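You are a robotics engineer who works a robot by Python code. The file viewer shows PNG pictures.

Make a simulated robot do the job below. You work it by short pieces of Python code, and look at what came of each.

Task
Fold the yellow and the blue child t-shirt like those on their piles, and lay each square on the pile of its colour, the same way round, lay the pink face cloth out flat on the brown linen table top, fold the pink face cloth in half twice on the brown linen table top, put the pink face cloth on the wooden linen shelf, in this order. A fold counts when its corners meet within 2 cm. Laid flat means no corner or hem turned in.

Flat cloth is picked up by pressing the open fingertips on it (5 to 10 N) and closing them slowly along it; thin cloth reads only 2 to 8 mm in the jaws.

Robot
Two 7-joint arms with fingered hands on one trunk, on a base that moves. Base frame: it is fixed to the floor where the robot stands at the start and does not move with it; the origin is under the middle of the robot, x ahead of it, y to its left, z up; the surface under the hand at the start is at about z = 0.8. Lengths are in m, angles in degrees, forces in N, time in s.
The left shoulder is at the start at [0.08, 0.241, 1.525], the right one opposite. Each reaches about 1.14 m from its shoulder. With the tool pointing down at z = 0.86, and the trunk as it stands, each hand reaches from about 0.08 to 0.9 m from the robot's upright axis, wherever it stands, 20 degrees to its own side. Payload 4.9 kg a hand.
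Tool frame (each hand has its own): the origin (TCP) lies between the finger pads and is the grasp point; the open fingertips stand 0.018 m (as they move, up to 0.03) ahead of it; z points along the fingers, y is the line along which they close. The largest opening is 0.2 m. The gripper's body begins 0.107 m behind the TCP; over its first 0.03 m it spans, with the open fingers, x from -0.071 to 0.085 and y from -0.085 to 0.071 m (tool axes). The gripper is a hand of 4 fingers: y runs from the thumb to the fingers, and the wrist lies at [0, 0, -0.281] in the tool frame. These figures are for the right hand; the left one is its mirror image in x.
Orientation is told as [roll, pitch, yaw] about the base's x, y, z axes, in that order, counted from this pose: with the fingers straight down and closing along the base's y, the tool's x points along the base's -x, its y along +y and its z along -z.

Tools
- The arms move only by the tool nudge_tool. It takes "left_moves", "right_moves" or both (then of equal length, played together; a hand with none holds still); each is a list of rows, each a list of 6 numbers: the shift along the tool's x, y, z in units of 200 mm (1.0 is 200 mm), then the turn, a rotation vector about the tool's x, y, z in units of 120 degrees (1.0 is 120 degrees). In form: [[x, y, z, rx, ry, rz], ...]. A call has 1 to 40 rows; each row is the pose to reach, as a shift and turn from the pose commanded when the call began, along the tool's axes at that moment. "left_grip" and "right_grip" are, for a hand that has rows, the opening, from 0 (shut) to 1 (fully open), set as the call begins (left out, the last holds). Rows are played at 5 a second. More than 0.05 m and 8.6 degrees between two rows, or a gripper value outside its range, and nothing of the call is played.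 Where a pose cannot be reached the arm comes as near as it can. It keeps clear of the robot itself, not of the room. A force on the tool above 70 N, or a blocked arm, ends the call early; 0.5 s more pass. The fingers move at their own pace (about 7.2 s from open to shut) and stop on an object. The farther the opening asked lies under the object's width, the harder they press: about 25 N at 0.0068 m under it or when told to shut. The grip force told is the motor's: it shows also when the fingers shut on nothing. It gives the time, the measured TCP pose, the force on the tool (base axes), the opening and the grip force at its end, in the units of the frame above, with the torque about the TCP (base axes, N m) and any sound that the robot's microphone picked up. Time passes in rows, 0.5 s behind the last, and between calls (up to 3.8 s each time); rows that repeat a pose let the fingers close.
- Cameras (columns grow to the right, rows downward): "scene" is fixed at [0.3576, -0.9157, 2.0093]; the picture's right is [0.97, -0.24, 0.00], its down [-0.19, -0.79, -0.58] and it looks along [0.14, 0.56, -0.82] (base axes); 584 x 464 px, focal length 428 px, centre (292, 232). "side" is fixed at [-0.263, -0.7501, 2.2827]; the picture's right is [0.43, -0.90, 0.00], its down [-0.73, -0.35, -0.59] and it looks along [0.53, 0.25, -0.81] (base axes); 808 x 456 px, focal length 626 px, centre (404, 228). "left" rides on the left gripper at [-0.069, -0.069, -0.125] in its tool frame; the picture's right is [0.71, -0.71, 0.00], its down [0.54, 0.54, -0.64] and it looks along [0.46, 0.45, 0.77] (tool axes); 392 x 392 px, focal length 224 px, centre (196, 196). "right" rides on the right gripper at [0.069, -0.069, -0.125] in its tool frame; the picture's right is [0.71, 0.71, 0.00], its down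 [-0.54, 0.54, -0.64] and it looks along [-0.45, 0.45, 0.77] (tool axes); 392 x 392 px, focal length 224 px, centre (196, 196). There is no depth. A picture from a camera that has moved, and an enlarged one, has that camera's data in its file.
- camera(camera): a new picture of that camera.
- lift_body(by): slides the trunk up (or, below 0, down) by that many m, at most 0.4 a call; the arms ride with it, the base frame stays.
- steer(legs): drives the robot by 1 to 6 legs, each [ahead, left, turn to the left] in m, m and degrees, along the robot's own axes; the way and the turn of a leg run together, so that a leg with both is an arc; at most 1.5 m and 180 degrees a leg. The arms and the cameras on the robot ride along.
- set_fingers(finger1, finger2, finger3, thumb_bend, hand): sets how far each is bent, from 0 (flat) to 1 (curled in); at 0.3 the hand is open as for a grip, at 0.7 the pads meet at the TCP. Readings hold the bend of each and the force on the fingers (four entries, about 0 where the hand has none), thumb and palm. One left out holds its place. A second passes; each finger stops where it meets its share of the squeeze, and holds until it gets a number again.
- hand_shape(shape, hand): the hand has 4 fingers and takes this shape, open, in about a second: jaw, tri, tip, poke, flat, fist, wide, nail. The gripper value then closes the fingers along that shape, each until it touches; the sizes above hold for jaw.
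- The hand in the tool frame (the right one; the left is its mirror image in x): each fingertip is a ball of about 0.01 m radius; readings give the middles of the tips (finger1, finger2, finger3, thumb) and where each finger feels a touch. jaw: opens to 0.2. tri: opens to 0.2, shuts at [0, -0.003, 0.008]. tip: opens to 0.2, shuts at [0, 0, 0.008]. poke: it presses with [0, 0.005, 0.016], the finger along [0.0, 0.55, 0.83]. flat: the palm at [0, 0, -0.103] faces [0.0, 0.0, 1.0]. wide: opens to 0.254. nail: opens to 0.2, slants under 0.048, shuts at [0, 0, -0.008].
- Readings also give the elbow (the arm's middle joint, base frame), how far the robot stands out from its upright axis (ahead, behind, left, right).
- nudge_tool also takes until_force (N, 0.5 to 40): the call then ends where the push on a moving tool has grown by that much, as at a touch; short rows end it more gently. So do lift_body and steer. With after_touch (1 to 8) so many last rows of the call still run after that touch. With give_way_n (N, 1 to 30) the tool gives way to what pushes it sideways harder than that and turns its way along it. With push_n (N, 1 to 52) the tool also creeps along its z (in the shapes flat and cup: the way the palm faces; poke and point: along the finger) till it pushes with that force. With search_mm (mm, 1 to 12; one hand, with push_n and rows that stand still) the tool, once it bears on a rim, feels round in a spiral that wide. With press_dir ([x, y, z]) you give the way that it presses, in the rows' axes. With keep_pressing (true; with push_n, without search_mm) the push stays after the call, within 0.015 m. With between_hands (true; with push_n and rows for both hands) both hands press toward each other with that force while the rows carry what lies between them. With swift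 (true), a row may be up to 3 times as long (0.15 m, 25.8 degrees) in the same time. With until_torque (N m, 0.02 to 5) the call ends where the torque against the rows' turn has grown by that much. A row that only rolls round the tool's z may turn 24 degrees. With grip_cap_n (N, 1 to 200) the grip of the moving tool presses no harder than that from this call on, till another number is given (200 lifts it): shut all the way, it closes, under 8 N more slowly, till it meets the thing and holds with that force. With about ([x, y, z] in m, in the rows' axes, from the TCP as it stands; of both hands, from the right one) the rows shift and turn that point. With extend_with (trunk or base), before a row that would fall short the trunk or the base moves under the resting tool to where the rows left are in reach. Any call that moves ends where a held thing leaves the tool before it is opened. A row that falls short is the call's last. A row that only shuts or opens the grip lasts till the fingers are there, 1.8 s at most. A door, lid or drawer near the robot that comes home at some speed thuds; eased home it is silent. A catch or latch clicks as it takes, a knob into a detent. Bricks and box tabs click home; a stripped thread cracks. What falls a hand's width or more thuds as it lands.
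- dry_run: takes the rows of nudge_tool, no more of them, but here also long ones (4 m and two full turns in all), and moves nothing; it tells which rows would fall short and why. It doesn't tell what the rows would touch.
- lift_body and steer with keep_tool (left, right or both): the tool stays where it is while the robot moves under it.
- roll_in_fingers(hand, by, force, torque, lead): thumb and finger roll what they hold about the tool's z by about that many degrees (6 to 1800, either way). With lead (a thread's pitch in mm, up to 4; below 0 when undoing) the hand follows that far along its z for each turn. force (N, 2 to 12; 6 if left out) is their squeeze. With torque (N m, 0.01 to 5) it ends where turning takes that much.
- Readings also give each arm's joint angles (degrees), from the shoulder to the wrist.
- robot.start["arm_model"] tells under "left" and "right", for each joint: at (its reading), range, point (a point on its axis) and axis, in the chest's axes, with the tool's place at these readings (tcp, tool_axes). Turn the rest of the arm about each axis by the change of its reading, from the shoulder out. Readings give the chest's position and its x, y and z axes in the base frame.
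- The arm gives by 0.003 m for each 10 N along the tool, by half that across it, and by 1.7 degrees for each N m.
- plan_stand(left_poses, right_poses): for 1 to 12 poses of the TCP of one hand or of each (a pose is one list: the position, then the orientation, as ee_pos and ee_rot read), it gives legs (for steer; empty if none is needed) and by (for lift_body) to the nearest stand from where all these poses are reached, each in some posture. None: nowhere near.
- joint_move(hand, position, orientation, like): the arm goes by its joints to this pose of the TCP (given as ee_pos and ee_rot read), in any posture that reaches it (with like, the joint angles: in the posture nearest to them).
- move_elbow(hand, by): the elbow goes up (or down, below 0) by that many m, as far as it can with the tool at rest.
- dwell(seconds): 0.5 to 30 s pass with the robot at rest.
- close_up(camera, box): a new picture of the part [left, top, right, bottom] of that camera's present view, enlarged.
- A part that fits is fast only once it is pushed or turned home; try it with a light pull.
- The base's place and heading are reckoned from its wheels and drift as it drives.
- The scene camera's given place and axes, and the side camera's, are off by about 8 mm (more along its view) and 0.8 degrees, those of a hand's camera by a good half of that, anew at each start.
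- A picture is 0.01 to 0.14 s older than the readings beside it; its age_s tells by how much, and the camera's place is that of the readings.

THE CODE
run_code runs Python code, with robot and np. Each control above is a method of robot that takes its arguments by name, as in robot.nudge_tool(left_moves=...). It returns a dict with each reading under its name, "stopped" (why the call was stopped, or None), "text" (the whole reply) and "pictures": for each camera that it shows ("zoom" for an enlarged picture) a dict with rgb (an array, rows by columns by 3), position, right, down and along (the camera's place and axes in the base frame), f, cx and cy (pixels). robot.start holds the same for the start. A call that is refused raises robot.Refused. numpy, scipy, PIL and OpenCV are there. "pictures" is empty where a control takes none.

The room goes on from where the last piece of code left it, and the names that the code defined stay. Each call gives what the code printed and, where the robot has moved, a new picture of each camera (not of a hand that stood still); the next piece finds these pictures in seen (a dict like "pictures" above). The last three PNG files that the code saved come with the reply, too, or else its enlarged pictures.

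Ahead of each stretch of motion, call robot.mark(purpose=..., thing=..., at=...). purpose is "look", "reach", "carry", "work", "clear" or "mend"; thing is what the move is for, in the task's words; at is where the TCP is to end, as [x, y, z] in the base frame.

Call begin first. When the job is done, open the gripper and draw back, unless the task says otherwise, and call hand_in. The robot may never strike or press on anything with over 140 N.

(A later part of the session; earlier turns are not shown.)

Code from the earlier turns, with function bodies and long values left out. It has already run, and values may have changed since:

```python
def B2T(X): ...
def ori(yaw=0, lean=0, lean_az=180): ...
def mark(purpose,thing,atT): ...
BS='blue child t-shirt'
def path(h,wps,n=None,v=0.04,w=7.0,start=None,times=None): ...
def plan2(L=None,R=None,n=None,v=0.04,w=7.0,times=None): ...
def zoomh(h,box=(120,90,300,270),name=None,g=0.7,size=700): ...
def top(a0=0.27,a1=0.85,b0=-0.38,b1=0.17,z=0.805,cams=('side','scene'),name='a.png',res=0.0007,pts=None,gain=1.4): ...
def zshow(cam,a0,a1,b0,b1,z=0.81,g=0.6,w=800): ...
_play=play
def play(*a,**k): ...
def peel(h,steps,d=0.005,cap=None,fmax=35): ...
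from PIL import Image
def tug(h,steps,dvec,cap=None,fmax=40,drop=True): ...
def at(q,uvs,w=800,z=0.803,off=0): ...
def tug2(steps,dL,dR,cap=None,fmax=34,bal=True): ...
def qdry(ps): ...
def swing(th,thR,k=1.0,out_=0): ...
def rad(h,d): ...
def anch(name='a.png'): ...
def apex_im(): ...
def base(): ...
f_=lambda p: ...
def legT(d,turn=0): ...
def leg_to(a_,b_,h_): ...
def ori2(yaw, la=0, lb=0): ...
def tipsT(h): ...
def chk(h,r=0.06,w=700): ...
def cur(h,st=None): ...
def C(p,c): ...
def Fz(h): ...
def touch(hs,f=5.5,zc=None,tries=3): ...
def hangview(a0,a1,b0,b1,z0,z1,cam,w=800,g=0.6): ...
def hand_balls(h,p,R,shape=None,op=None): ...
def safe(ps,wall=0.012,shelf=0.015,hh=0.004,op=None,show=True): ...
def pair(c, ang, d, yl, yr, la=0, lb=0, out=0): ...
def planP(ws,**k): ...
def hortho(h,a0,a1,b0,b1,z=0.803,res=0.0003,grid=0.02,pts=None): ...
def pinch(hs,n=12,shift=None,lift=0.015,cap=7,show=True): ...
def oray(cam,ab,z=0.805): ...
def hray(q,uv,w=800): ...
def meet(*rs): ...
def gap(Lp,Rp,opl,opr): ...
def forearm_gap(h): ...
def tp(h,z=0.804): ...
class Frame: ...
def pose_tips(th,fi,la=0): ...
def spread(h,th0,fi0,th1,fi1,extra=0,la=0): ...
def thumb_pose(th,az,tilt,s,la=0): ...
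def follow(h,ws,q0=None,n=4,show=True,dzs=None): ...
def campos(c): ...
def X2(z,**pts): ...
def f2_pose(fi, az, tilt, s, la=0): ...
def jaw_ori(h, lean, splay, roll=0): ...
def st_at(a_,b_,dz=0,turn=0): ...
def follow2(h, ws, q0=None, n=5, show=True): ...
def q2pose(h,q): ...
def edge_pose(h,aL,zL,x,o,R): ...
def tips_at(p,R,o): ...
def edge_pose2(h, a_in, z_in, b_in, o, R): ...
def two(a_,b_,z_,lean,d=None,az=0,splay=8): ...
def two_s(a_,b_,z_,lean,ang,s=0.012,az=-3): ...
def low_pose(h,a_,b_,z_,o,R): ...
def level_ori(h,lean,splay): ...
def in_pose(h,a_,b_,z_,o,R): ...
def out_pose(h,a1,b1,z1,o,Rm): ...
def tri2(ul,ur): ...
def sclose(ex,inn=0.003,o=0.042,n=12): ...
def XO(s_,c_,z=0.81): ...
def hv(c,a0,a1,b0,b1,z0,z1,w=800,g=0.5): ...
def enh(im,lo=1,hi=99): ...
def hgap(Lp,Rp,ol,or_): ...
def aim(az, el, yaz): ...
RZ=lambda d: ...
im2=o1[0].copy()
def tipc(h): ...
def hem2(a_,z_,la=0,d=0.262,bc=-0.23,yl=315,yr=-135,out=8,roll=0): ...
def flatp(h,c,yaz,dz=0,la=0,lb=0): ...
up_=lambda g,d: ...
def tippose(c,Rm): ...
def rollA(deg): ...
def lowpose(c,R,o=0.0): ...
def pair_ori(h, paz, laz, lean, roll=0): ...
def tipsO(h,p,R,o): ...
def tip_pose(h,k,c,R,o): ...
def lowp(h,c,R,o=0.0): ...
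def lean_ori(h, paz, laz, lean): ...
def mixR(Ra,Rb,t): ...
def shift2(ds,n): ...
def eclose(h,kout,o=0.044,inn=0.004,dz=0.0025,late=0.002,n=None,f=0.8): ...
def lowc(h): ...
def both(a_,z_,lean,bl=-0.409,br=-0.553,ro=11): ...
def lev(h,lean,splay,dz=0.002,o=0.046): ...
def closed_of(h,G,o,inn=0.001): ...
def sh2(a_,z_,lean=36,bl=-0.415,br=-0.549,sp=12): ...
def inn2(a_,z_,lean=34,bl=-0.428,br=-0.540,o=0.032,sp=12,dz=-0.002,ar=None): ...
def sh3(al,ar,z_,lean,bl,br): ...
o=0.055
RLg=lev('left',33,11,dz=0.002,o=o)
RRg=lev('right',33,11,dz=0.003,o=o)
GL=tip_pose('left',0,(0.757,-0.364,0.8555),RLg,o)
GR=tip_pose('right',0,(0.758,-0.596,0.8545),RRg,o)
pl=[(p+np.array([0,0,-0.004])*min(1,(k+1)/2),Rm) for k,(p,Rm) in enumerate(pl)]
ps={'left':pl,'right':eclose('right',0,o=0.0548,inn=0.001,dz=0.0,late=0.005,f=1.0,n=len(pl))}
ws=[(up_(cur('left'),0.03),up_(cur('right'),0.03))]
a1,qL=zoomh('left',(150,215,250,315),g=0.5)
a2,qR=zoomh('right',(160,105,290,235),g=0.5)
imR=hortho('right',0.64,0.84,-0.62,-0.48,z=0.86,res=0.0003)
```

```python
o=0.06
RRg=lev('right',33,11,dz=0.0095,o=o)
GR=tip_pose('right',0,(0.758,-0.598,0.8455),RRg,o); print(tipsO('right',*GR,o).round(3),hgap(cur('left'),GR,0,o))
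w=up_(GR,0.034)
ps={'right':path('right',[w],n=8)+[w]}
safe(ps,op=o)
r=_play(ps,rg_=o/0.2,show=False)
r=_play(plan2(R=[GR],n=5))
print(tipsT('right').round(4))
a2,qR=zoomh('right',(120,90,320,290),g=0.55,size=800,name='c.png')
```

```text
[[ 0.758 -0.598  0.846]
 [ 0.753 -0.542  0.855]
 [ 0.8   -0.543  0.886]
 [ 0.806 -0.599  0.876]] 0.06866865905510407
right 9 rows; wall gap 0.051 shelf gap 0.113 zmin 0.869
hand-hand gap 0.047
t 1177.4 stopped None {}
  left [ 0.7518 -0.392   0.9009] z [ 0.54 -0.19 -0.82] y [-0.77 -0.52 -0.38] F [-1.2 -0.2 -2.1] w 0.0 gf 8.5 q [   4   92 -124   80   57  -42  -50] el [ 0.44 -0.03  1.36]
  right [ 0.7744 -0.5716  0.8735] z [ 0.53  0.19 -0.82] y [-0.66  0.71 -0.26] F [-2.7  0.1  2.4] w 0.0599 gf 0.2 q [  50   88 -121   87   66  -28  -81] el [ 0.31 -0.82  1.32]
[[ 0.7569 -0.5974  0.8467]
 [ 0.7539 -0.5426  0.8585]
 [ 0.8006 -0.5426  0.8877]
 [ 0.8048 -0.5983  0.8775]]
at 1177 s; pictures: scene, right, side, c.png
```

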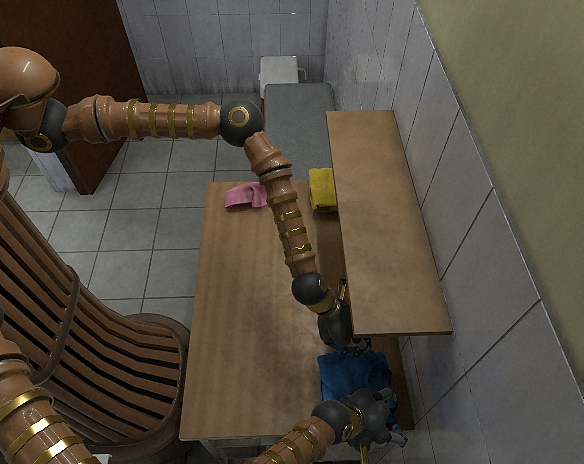

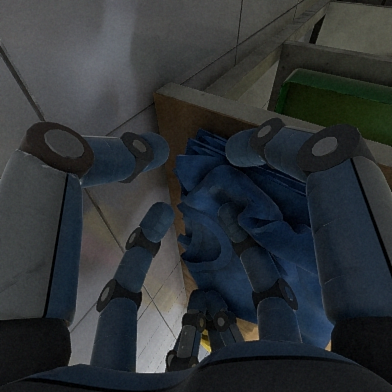

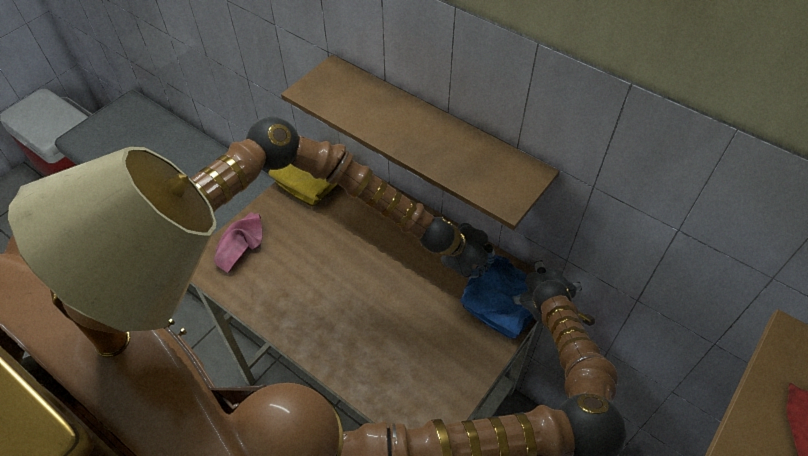

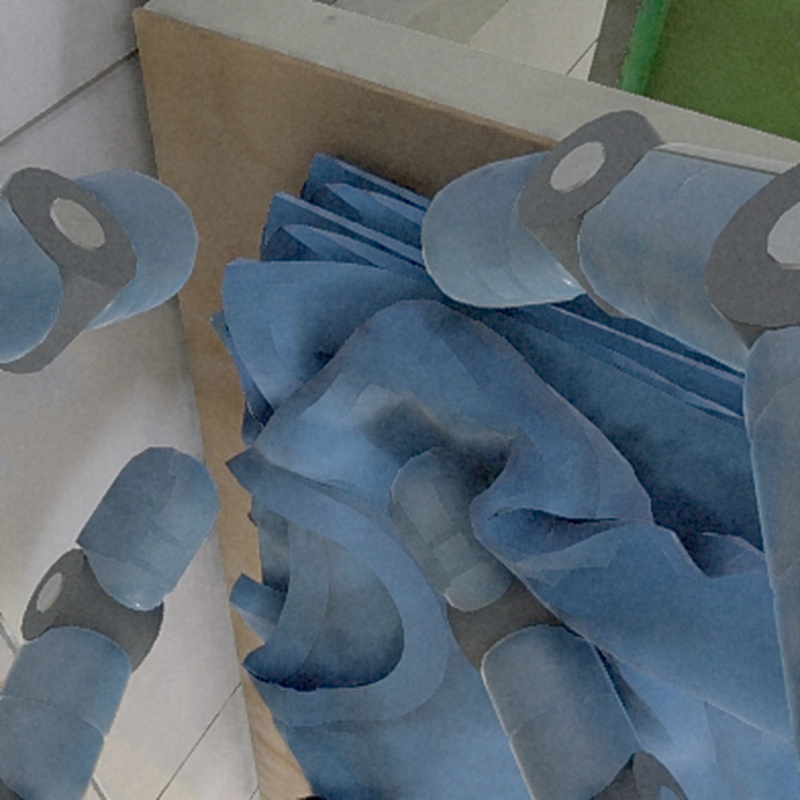

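```python
r=_play({'right':eclose('right',0,o=0.06,inn=0.003,dz=0.003,late=0.005,f=1.0)},rg_=0,grip_cap_n=8)
print(tipsT('right').round(4))
p,Rm=cur('right')
r=_play(plan2(R=[(p+np.array([0,0.004,0.028]),mixR(Rm,lev('right',33,11,dz=0.003,o=0.055),0.5))],n=5))
print(tipsT('right').round(4))
top(0.58,0.87,-0.60,-0.35,z=0.87,res=0.0004,gain=2.0)
a1,qL=zoomh('left',(120,190,280,350),g=0.55); a2,qR=zoomh('right',(80,60,370,350),g=0.55); Image.fromarray(np.hstack([a1,a2])).save('c.png')
```

```text
t 1180.9 stopped None {}
  left [ 0.7519 -0.3919  0.9007] z [ 0.54 -0.19 -0.82] y [-0.77 -0.52 -0.38] F [-2.1 -0.4 -0.4] w 0.0 gf 7.8 q [   4   93 -125   80   58  -42  -50] el [ 0.44 -0.03  1.36]
  right [ 0.758  -0.5691  0.8701] z [ 0.54  0.19 -0.82] y [-0.65  0.71 -0.26] F [-1.4  0.1 -0.8] w 0.0 gf 7.8 q [  51   87 -121   90   61  -29  -77] el [ 0.3  -0.83  1.32]
[[ 0.7592 -0.574   0.8542]
 [ 0.757  -0.5542  0.8592]
 [ 0.7707 -0.5592  0.864 ]
 [ 0.7696 -0.5724  0.8629]]
t 1182.2 stopped None {}
  left [ 0.7519 -0.392   0.9008] z [ 0.54 -0.19 -0.82] y [-0.77 -0.52 -0.38] F [-2.1 -0.7 -0.7] w 0.0 gf 7.9 q [   4   93 -125   80   58  -42  -50] el [ 0.44 -0.03  1.36]
  right [ 0.758  -0.5649  0.8976] z [ 0.54  0.19 -0.82] y [-0.71  0.63 -0.32] F [-1.5 -1.6 -2.5] w 0.0 gf 7.7 q [  51   91 -121   92   63  -29  -82] el [ 0.3  -0.83  1.35]
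[[ 0.7599 -0.5705  0.882 ]
 [ 0.7559 -0.5508  0.8859]
 [ 0.7699 -0.5543  0.8911]
 [ 0.7699 -0.5676  0.8908]]
at 1182 s; pictures: scene, right, side, a.png, c.png
```

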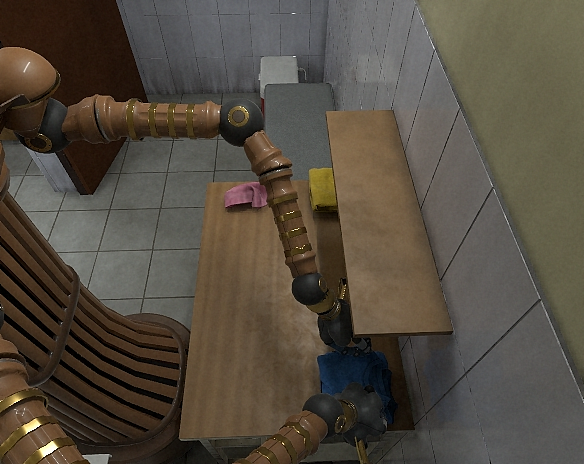

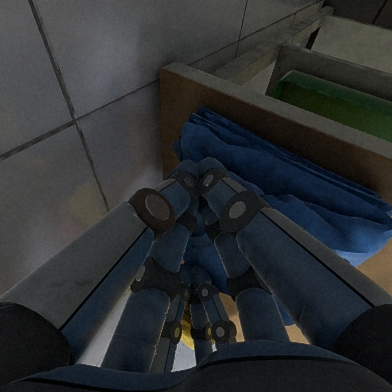

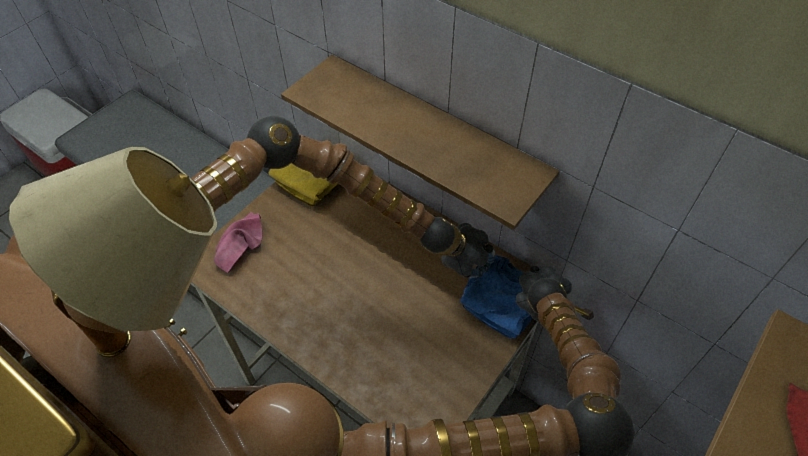

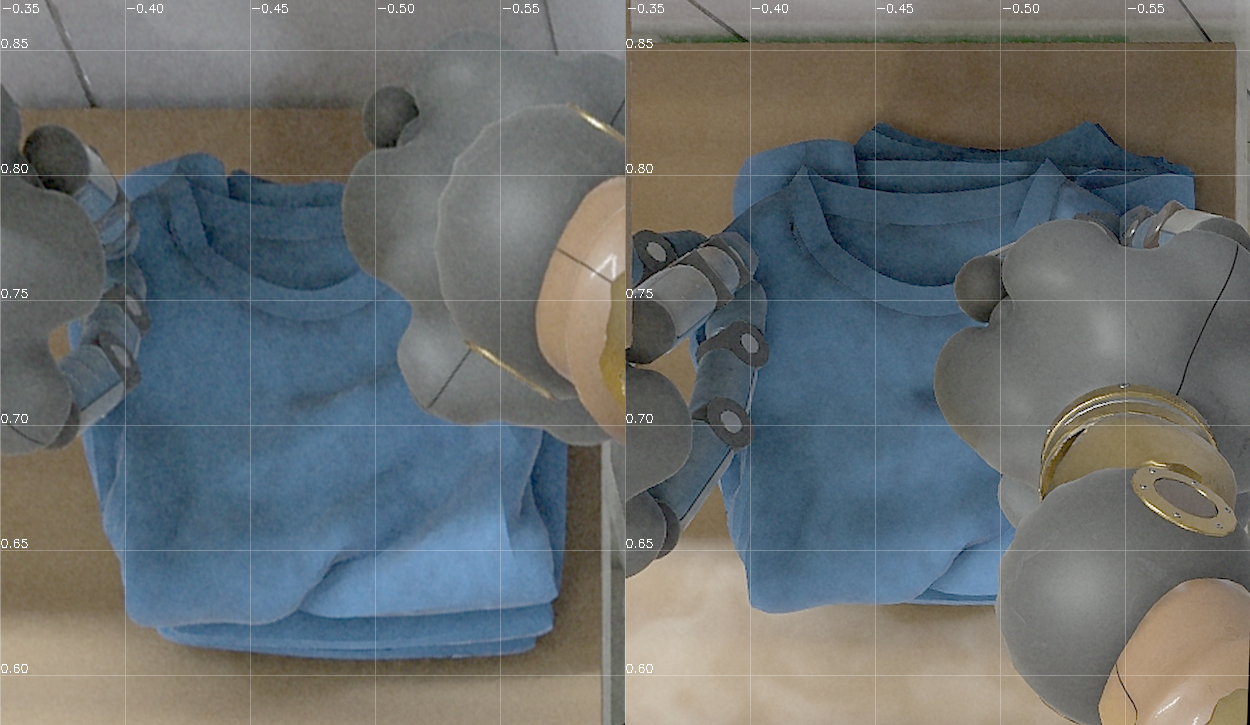

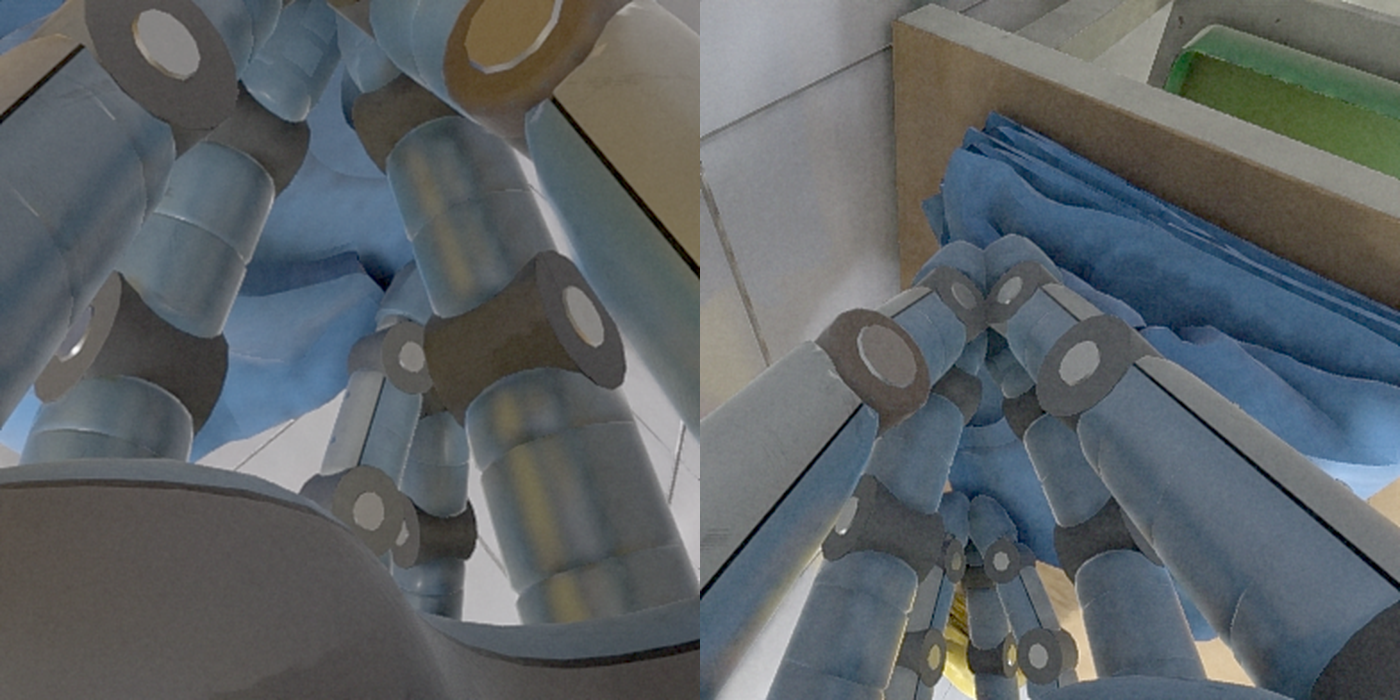

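```python
RLc=lev('left',36,11,dz=0.002,o=0.055); RRc=lev('right',36,11,dz=0.004,o=0.055)
ws=[(lowp('left',(0.762,-0.404,0.901),RLc),lowp('right',(0.767,-0.561,0.901),RRc)),(lowp('left',(0.785,-0.415,0.893),RLc),lowp('right',(0.787,-0.561,0.893),RRc))]
ps=planP(ws,n=8); safe(ps); mark('work',BS,ws[-1][0][0])
r=_play(ps)
top(0.58,0.87,-0.60,-0.35,z=0.865,res=0.0004,gain=2.0)
a1,qL=zoomh('left',(0,70,320,390),g=0.55); a2,qR=zoomh('right',(80,70,390,380),g=0.55); Image.fromarray(np.hstack([a1,a2])).save('c.png')
```

```text
left 8 rows; wall gap 0.051 shelf gap 0.029 zmin 0.880
right 8 rows; wall gap 0.050 shelf gap 0.106 zmin 0.877
hand-hand gap 0.027
t 1184.6 stopped None {}
  left [ 0.7856 -0.4148  0.9036] z [ 0.58 -0.19 -0.79] y [-0.73 -0.55 -0.4 ] F [-2.2  0.7 -1.2] w 0.0 gf 7.8 q [   0   91 -124   72   57  -41  -50] el [ 0.44 -0.06  1.34]
  right [ 0.7875 -0.5619  0.9037] z [ 0.57  0.19 -0.8 ] y [-0.71  0.6  -0.37] F [-1.8 -0.2 -1.3] w 0.0 gf 7.8 q [  49   90 -121   89   62  -26  -84] el [ 0.31 -0.82  1.34]
at 1185 s; pictures: scene, right, left, side, a.png, c.png
```

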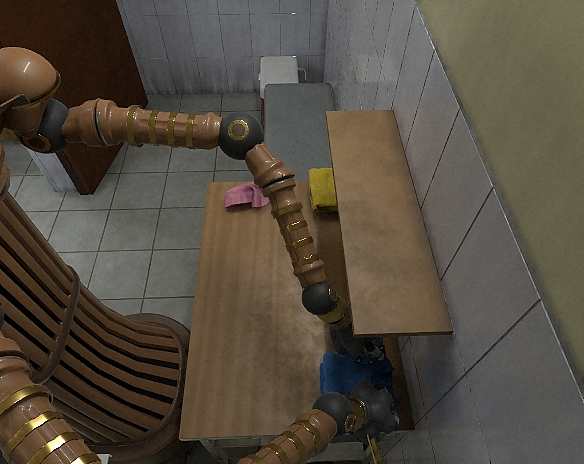

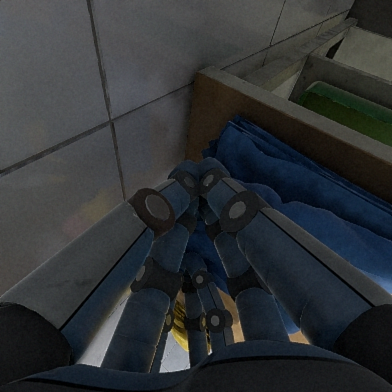

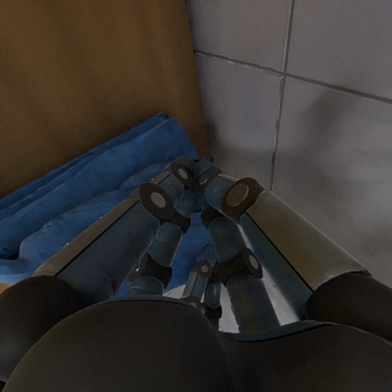

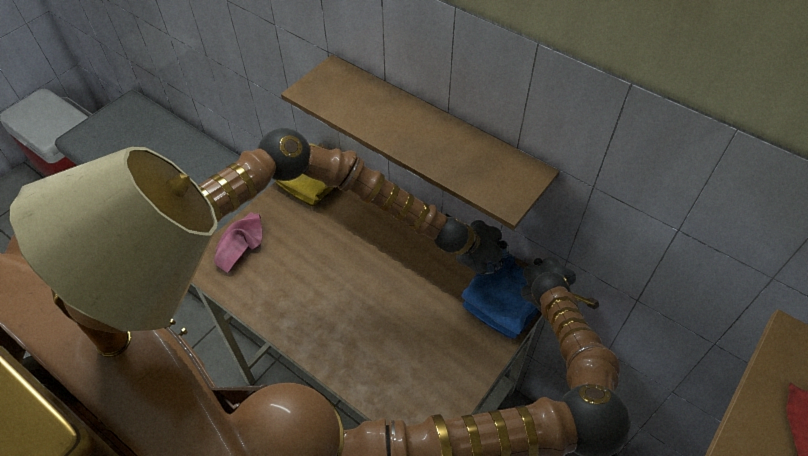

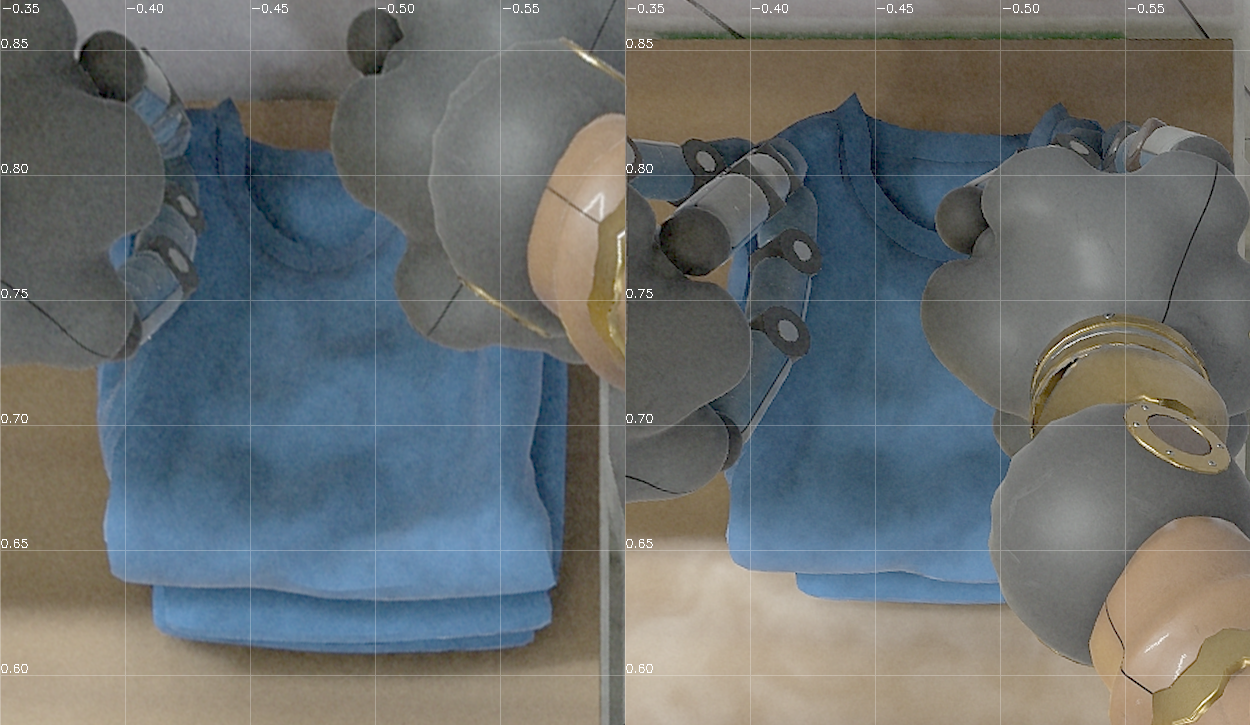

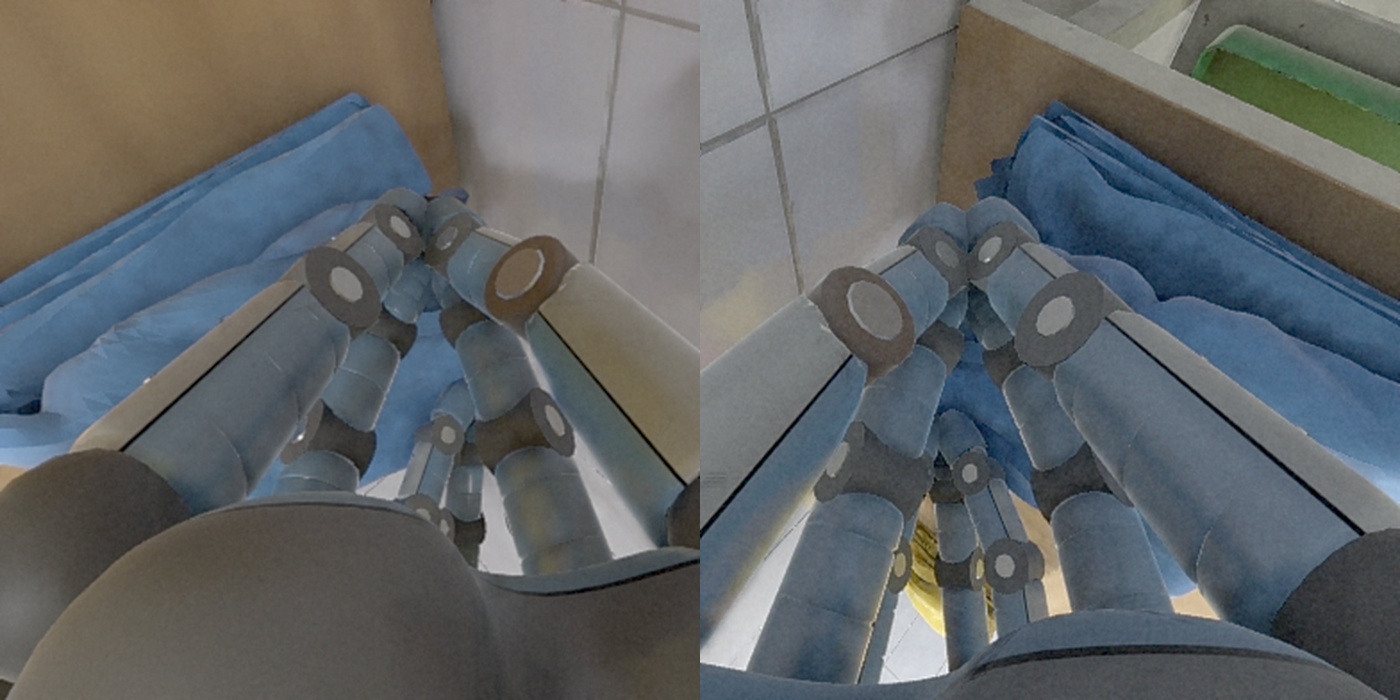

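```python
ws=[(lowp('left',(0.787,-0.417,0.868),RLc),lowp('right',(0.789,-0.559,0.868),RRc))]
ps=planP(ws,n=5); safe(ps); r=_play(ps)
mark('clear',BS,(0.70,-0.48,0.93))
ps={}
for h,sg in(('left',1),('right',-1)):
    p,Rm=cur(h); ps[h]=[(p+np.array([0.004,sg*0.001,0.007])*min(1,(k+1)/4),Rm) for k in range(5)]
print(hgap(ps['left'][-1],ps['right'][-1],0.026,0.026))
r=_play(ps,lg=0.026/0.2,rg_=0.026/0.2,show=False)
pl,Rl=cur('left'); pr,Rr=cur('right')
ws=[((pl+[-0.003,0.003,0.022],Rl),(pr+[-0.003,-0.003,0.022],Rr)),((pl+[-0.07,0.03,0.05],Rl),(pr+[-0.07,-0.005,0.055],Rr)),((pl+[-0.17,0.10,0.07],Rl),(pr+[-0.17,0.0,0.09],Rr))]
ps=planP(ws,v=0.03); safe(ps,op=0.026)
r=_play(ps)
top(0.58,0.87,-0.60,-0.35,z=0.86,res=0.0004,gain=2.0)
a1,qL=zoomh('left',(150,80,390,320),g=0.55); a2,qR=zoomh('right',(0,60,240,300),g=0.55); Image.fromarray(np.hstack([a1,a2])).save('c.png')
```

```text
left 5 rows; wall gap 0.049 shelf gap 0.032 zmin 0.855
right 5 rows; wall gap 0.048 shelf gap 0.108 zmin 0.854
hand-hand gap 0.023
t 1186.0 stopped None {}
  left [ 0.7885 -0.4159  0.8783] z [ 0.58 -0.19 -0.79] y [-0.73 -0.55 -0.4 ] F [-0.   0.5 -1.9] w 0.0 gf 7.7 q [  -1   89 -126   69   56  -39  -50] el [ 0.44 -0.07  1.32]
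  right [ 0.7907 -0.5587  0.8787] z [ 0.58  0.19 -0.79] y [-0.71  0.6  -0.37] F [-1.6  0.1  1.2] w 0.0 gf 7.6 q [  48   87 -121   87   59  -26  -83] el [ 0.31 -0.82  1.32]
0.02020839061384682
left 9 rows; wall gap 0.040 shelf gap 0.025 zmin 0.876
right 9 rows; wall gap 0.039 shelf gap 0.091 zmin 0.874
hand-hand gap 0.024
t 1189.6 stopped None {}
  left [ 0.6221 -0.3158  0.9567] z [ 0.58 -0.19 -0.79] y [-0.73 -0.55 -0.4 ] F [-1.  -0.  -2.3] w 0.0248 gf 0.2 q [  17  100 -123  112   41  -55  -29] el [0.43 0.07 1.42]
  right [ 0.6242 -0.5602  0.9759] z [ 0.58  0.19 -0.79] y [-0.71  0.6  -0.37] F [-2.2  0.7 -0.1] w 0.0274 gf 0.1 q [  67   94 -116  121   45  -39  -69] el [ 0.2  -0.91  1.38]
at 1190 s; pictures: scene, right, left, side, a.png, c.png
```

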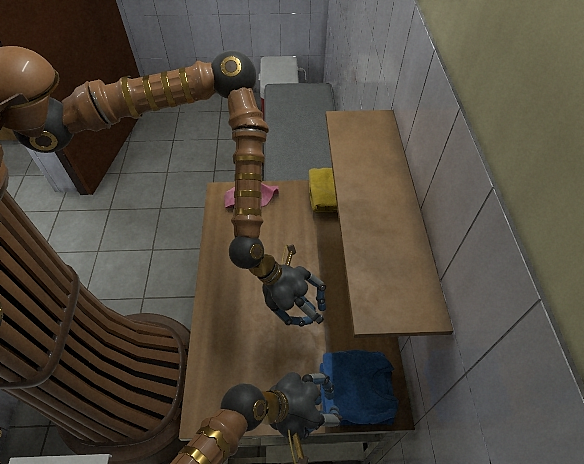

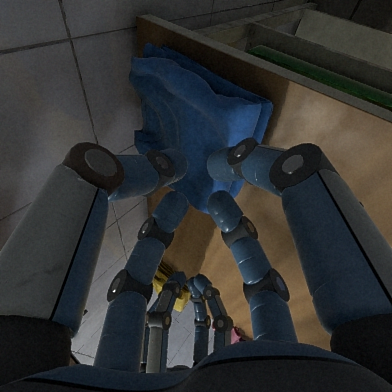

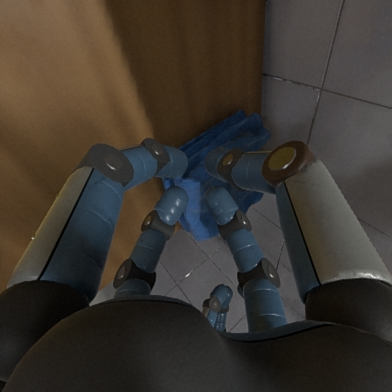

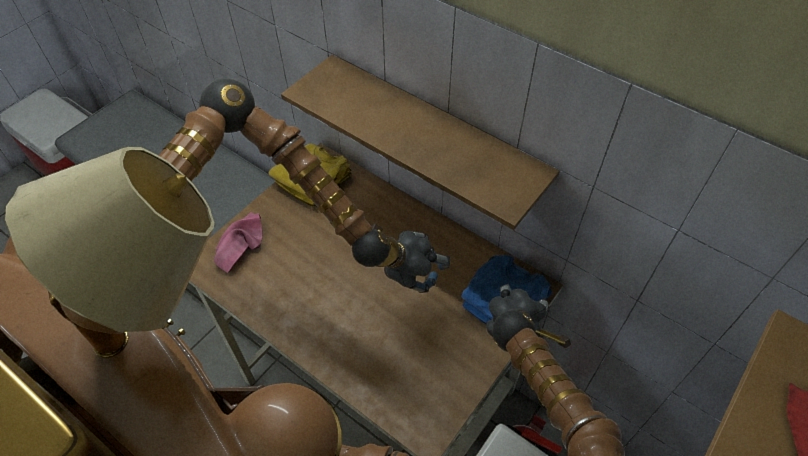

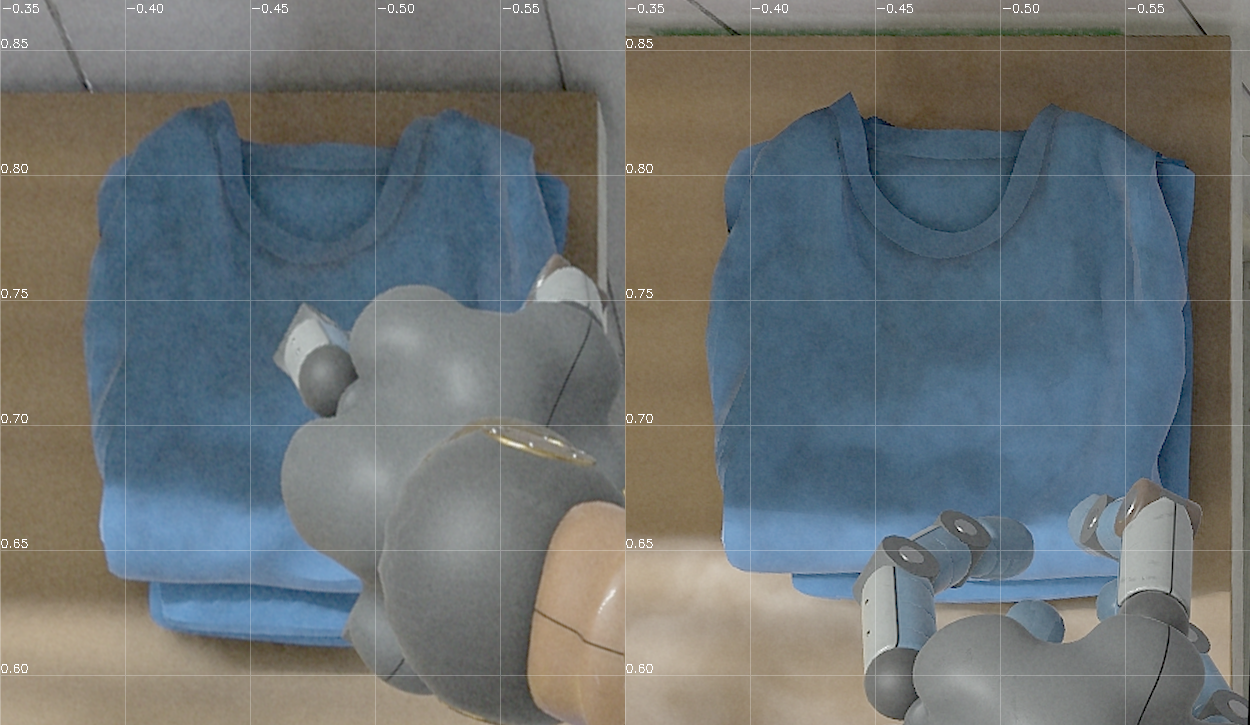

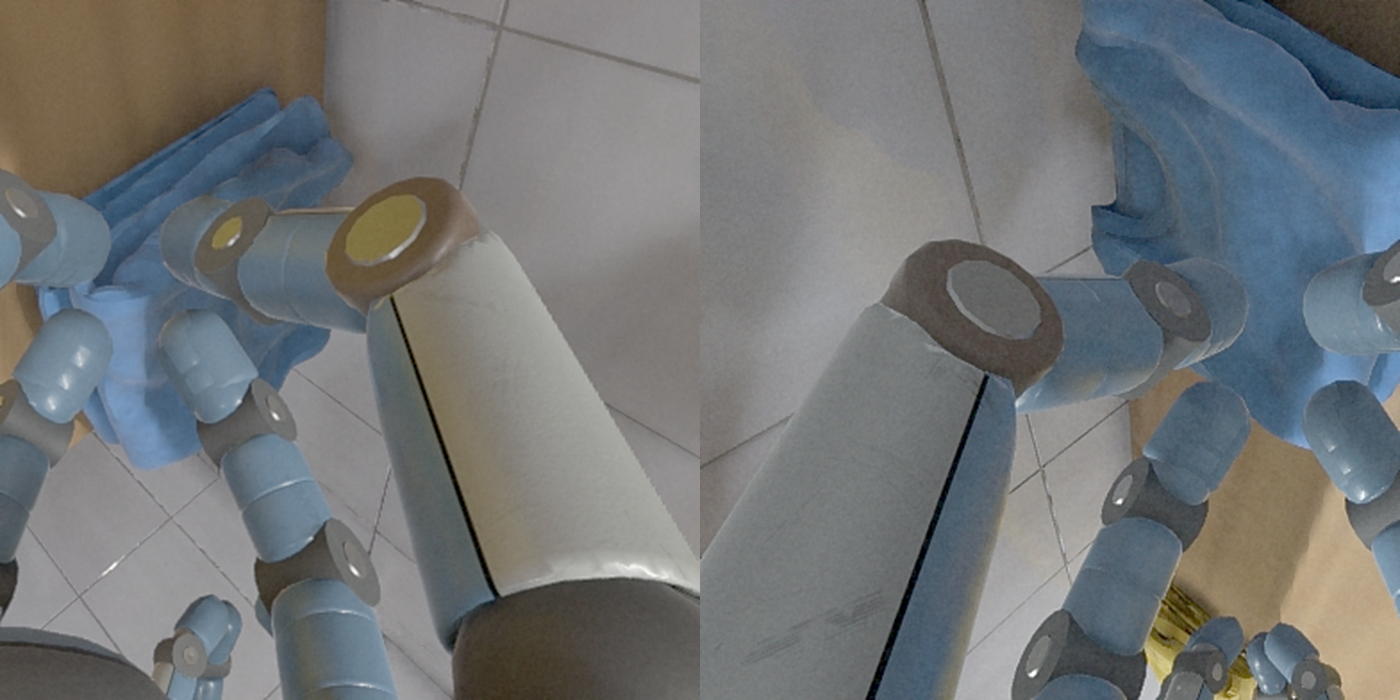

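```python
print(cur('left')[0], cur('right')[0], base())
r=top(0.22,0.88,-0.60,0.36,z=0.80,res=0.0012,gain=1.3)
```

```text
[ 0.62209035 -0.315773    0.9567    ] [ 0.62423489 -0.56018342  0.9759    ] (np.float64(-0.089), np.float64(-0.264), -0.1)
at 1190 s; pictures: a.png
```

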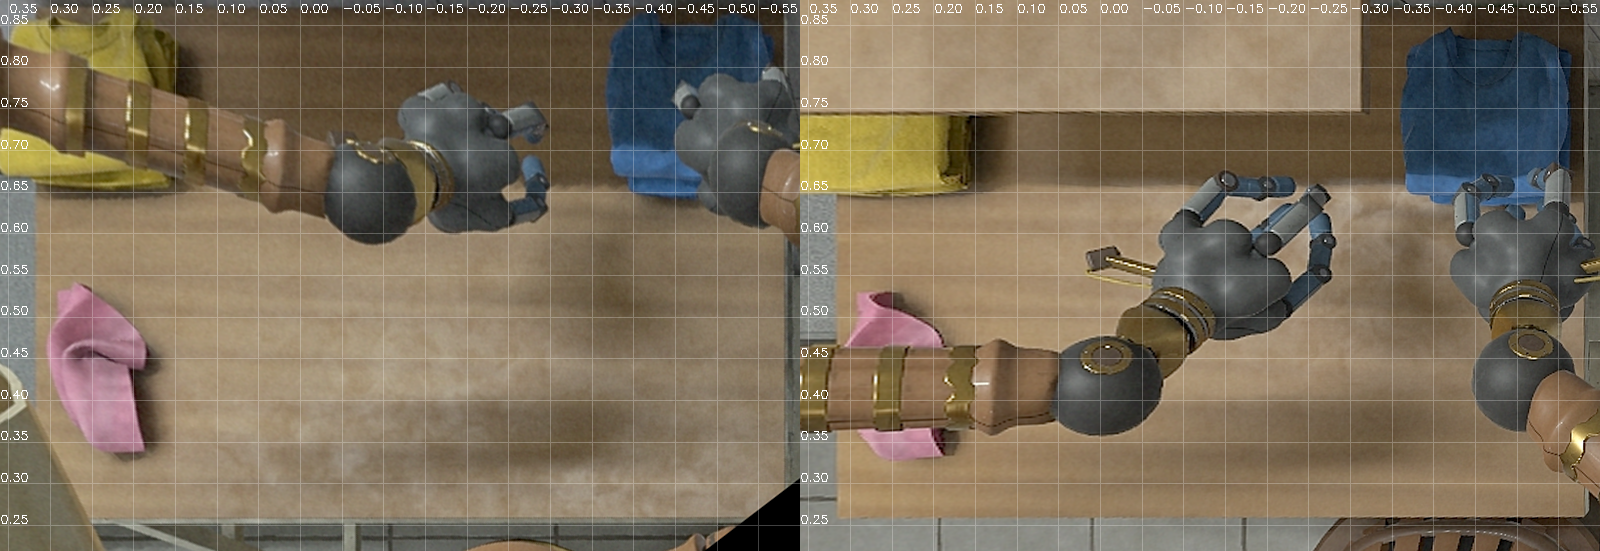

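```python
import inspect
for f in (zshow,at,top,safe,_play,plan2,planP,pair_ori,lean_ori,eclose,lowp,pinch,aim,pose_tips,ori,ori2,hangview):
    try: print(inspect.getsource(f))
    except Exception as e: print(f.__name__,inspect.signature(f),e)
im,q=zshow('side',0.30,0.56,0.13,0.33,0.81,1.2,900)
im.save('z1.png')
im2,q2=zshow('scene',0.30,0.56,0.13,0.33,0.81,1.2,900)
im2.save('z2.png')
```

```text
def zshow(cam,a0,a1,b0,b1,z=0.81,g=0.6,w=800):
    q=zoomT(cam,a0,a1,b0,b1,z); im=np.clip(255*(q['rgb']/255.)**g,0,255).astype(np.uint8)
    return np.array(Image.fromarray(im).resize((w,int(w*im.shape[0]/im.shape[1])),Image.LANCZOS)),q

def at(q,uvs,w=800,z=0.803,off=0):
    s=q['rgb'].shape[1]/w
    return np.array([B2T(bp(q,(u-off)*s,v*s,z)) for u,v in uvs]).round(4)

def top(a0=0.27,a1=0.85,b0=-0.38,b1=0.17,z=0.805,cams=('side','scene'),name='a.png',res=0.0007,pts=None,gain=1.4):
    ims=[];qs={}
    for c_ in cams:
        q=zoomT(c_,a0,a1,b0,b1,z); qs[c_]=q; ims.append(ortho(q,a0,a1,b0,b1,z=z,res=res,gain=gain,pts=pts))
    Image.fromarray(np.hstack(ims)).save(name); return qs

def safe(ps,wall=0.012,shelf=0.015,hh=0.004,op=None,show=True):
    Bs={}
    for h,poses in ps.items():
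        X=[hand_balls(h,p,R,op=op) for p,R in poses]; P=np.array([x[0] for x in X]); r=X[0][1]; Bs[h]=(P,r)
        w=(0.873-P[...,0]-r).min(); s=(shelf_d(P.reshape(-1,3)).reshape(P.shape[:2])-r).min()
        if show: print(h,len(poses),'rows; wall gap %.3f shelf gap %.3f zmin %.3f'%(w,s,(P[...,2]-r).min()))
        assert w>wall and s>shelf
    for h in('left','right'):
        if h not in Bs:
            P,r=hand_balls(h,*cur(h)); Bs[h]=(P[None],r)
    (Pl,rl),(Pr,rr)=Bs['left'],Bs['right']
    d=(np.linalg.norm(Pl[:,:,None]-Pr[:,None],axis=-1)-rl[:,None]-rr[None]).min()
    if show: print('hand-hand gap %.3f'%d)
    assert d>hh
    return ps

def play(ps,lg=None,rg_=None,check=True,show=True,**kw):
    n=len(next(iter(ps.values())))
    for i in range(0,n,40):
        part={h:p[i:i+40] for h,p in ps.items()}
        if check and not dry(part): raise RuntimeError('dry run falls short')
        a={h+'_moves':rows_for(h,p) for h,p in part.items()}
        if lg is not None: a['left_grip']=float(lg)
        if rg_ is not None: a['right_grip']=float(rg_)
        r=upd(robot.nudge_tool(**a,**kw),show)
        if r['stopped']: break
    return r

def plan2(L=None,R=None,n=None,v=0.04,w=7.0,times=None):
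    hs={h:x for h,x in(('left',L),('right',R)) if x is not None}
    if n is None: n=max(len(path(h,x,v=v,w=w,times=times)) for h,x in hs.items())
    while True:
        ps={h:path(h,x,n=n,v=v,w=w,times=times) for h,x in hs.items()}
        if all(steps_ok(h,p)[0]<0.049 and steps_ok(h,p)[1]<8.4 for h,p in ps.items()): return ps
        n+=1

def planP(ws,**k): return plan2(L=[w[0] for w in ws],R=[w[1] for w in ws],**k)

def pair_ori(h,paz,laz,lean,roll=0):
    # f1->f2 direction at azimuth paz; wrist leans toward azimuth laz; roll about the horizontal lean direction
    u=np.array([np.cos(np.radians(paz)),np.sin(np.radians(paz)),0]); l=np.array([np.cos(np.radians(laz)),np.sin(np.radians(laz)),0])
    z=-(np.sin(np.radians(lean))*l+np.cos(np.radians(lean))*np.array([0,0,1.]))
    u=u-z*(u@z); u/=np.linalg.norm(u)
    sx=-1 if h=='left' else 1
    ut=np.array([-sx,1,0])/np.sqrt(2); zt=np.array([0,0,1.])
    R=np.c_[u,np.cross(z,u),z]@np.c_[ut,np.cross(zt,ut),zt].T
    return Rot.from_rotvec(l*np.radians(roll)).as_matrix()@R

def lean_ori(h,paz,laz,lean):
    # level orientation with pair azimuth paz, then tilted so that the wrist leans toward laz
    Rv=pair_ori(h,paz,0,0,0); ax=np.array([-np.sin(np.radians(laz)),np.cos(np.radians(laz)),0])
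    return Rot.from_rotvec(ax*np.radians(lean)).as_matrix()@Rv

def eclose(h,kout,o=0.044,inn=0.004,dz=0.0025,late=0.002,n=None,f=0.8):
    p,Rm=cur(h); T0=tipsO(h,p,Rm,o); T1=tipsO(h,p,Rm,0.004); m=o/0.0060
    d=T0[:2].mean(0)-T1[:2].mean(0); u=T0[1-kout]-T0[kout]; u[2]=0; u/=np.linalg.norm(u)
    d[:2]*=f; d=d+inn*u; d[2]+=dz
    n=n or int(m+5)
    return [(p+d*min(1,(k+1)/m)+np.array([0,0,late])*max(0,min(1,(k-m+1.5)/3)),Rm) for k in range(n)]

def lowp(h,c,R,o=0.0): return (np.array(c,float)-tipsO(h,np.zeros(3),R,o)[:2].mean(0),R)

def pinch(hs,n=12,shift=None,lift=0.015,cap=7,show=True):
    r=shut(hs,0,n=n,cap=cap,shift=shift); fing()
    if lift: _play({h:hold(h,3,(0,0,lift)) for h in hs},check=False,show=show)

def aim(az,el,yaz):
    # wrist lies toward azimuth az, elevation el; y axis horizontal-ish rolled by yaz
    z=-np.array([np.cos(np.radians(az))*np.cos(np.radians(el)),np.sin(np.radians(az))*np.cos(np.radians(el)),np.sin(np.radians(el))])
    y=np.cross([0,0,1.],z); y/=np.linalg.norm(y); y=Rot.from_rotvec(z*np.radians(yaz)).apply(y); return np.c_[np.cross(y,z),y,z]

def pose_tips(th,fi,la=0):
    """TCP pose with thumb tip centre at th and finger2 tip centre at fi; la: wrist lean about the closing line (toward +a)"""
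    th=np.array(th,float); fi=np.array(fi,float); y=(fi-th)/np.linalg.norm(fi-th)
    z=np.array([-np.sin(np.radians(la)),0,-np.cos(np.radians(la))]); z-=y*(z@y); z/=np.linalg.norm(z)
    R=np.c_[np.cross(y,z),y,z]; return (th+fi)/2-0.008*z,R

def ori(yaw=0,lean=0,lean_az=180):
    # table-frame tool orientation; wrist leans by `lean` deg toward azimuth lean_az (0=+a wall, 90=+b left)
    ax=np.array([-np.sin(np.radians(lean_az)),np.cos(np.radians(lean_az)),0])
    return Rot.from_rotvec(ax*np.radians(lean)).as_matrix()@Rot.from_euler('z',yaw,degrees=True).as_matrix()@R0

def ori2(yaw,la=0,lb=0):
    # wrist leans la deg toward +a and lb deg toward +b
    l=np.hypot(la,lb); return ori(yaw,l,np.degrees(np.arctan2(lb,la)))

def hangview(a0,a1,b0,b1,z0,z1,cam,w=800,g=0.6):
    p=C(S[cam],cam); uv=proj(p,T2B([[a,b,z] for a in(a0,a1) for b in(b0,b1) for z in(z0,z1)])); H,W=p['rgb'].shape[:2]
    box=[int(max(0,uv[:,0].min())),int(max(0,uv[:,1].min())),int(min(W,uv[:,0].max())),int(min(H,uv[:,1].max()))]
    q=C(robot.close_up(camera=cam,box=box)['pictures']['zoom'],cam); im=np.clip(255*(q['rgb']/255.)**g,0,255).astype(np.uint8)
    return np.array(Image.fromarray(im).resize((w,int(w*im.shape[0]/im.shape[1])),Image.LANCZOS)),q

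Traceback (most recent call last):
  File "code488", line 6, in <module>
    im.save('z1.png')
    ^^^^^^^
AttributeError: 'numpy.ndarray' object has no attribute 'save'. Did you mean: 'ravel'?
at 1190 s; pictures: 2327_zoom.png
```

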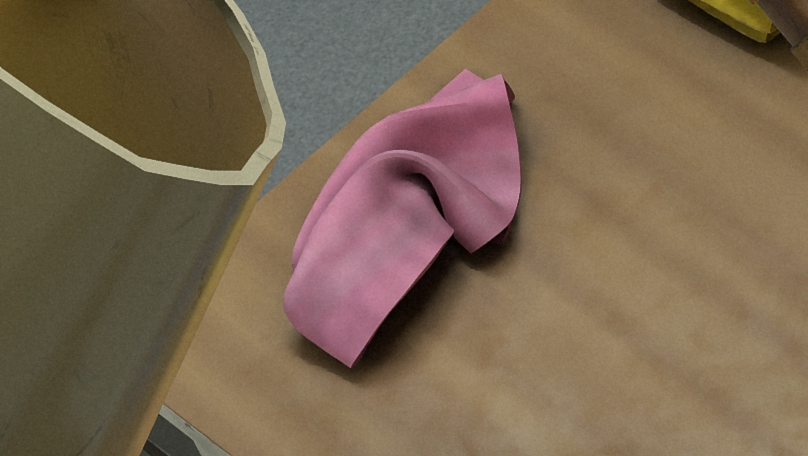

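```python
im,qs=hangview(0.31,0.55,0.15,0.31,0.80,0.86,'side',w=1200,g=0.75)
Image.fromarray(im).save('z1.png')
im2,qc=hangview(0.31,0.55,0.15,0.31,0.80,0.86,'scene',w=1200,g=0.75)
Image.fromarray(im2).save('z2.png')
print(B2T(qs['position']),B2T(qc['position']))
```

```text
[-0.09727896 -0.78971564  2.28348985] [ 0.53888736 -0.81796932  2.00164767]
at 1190 s; pictures: z1.png, z2.png
```

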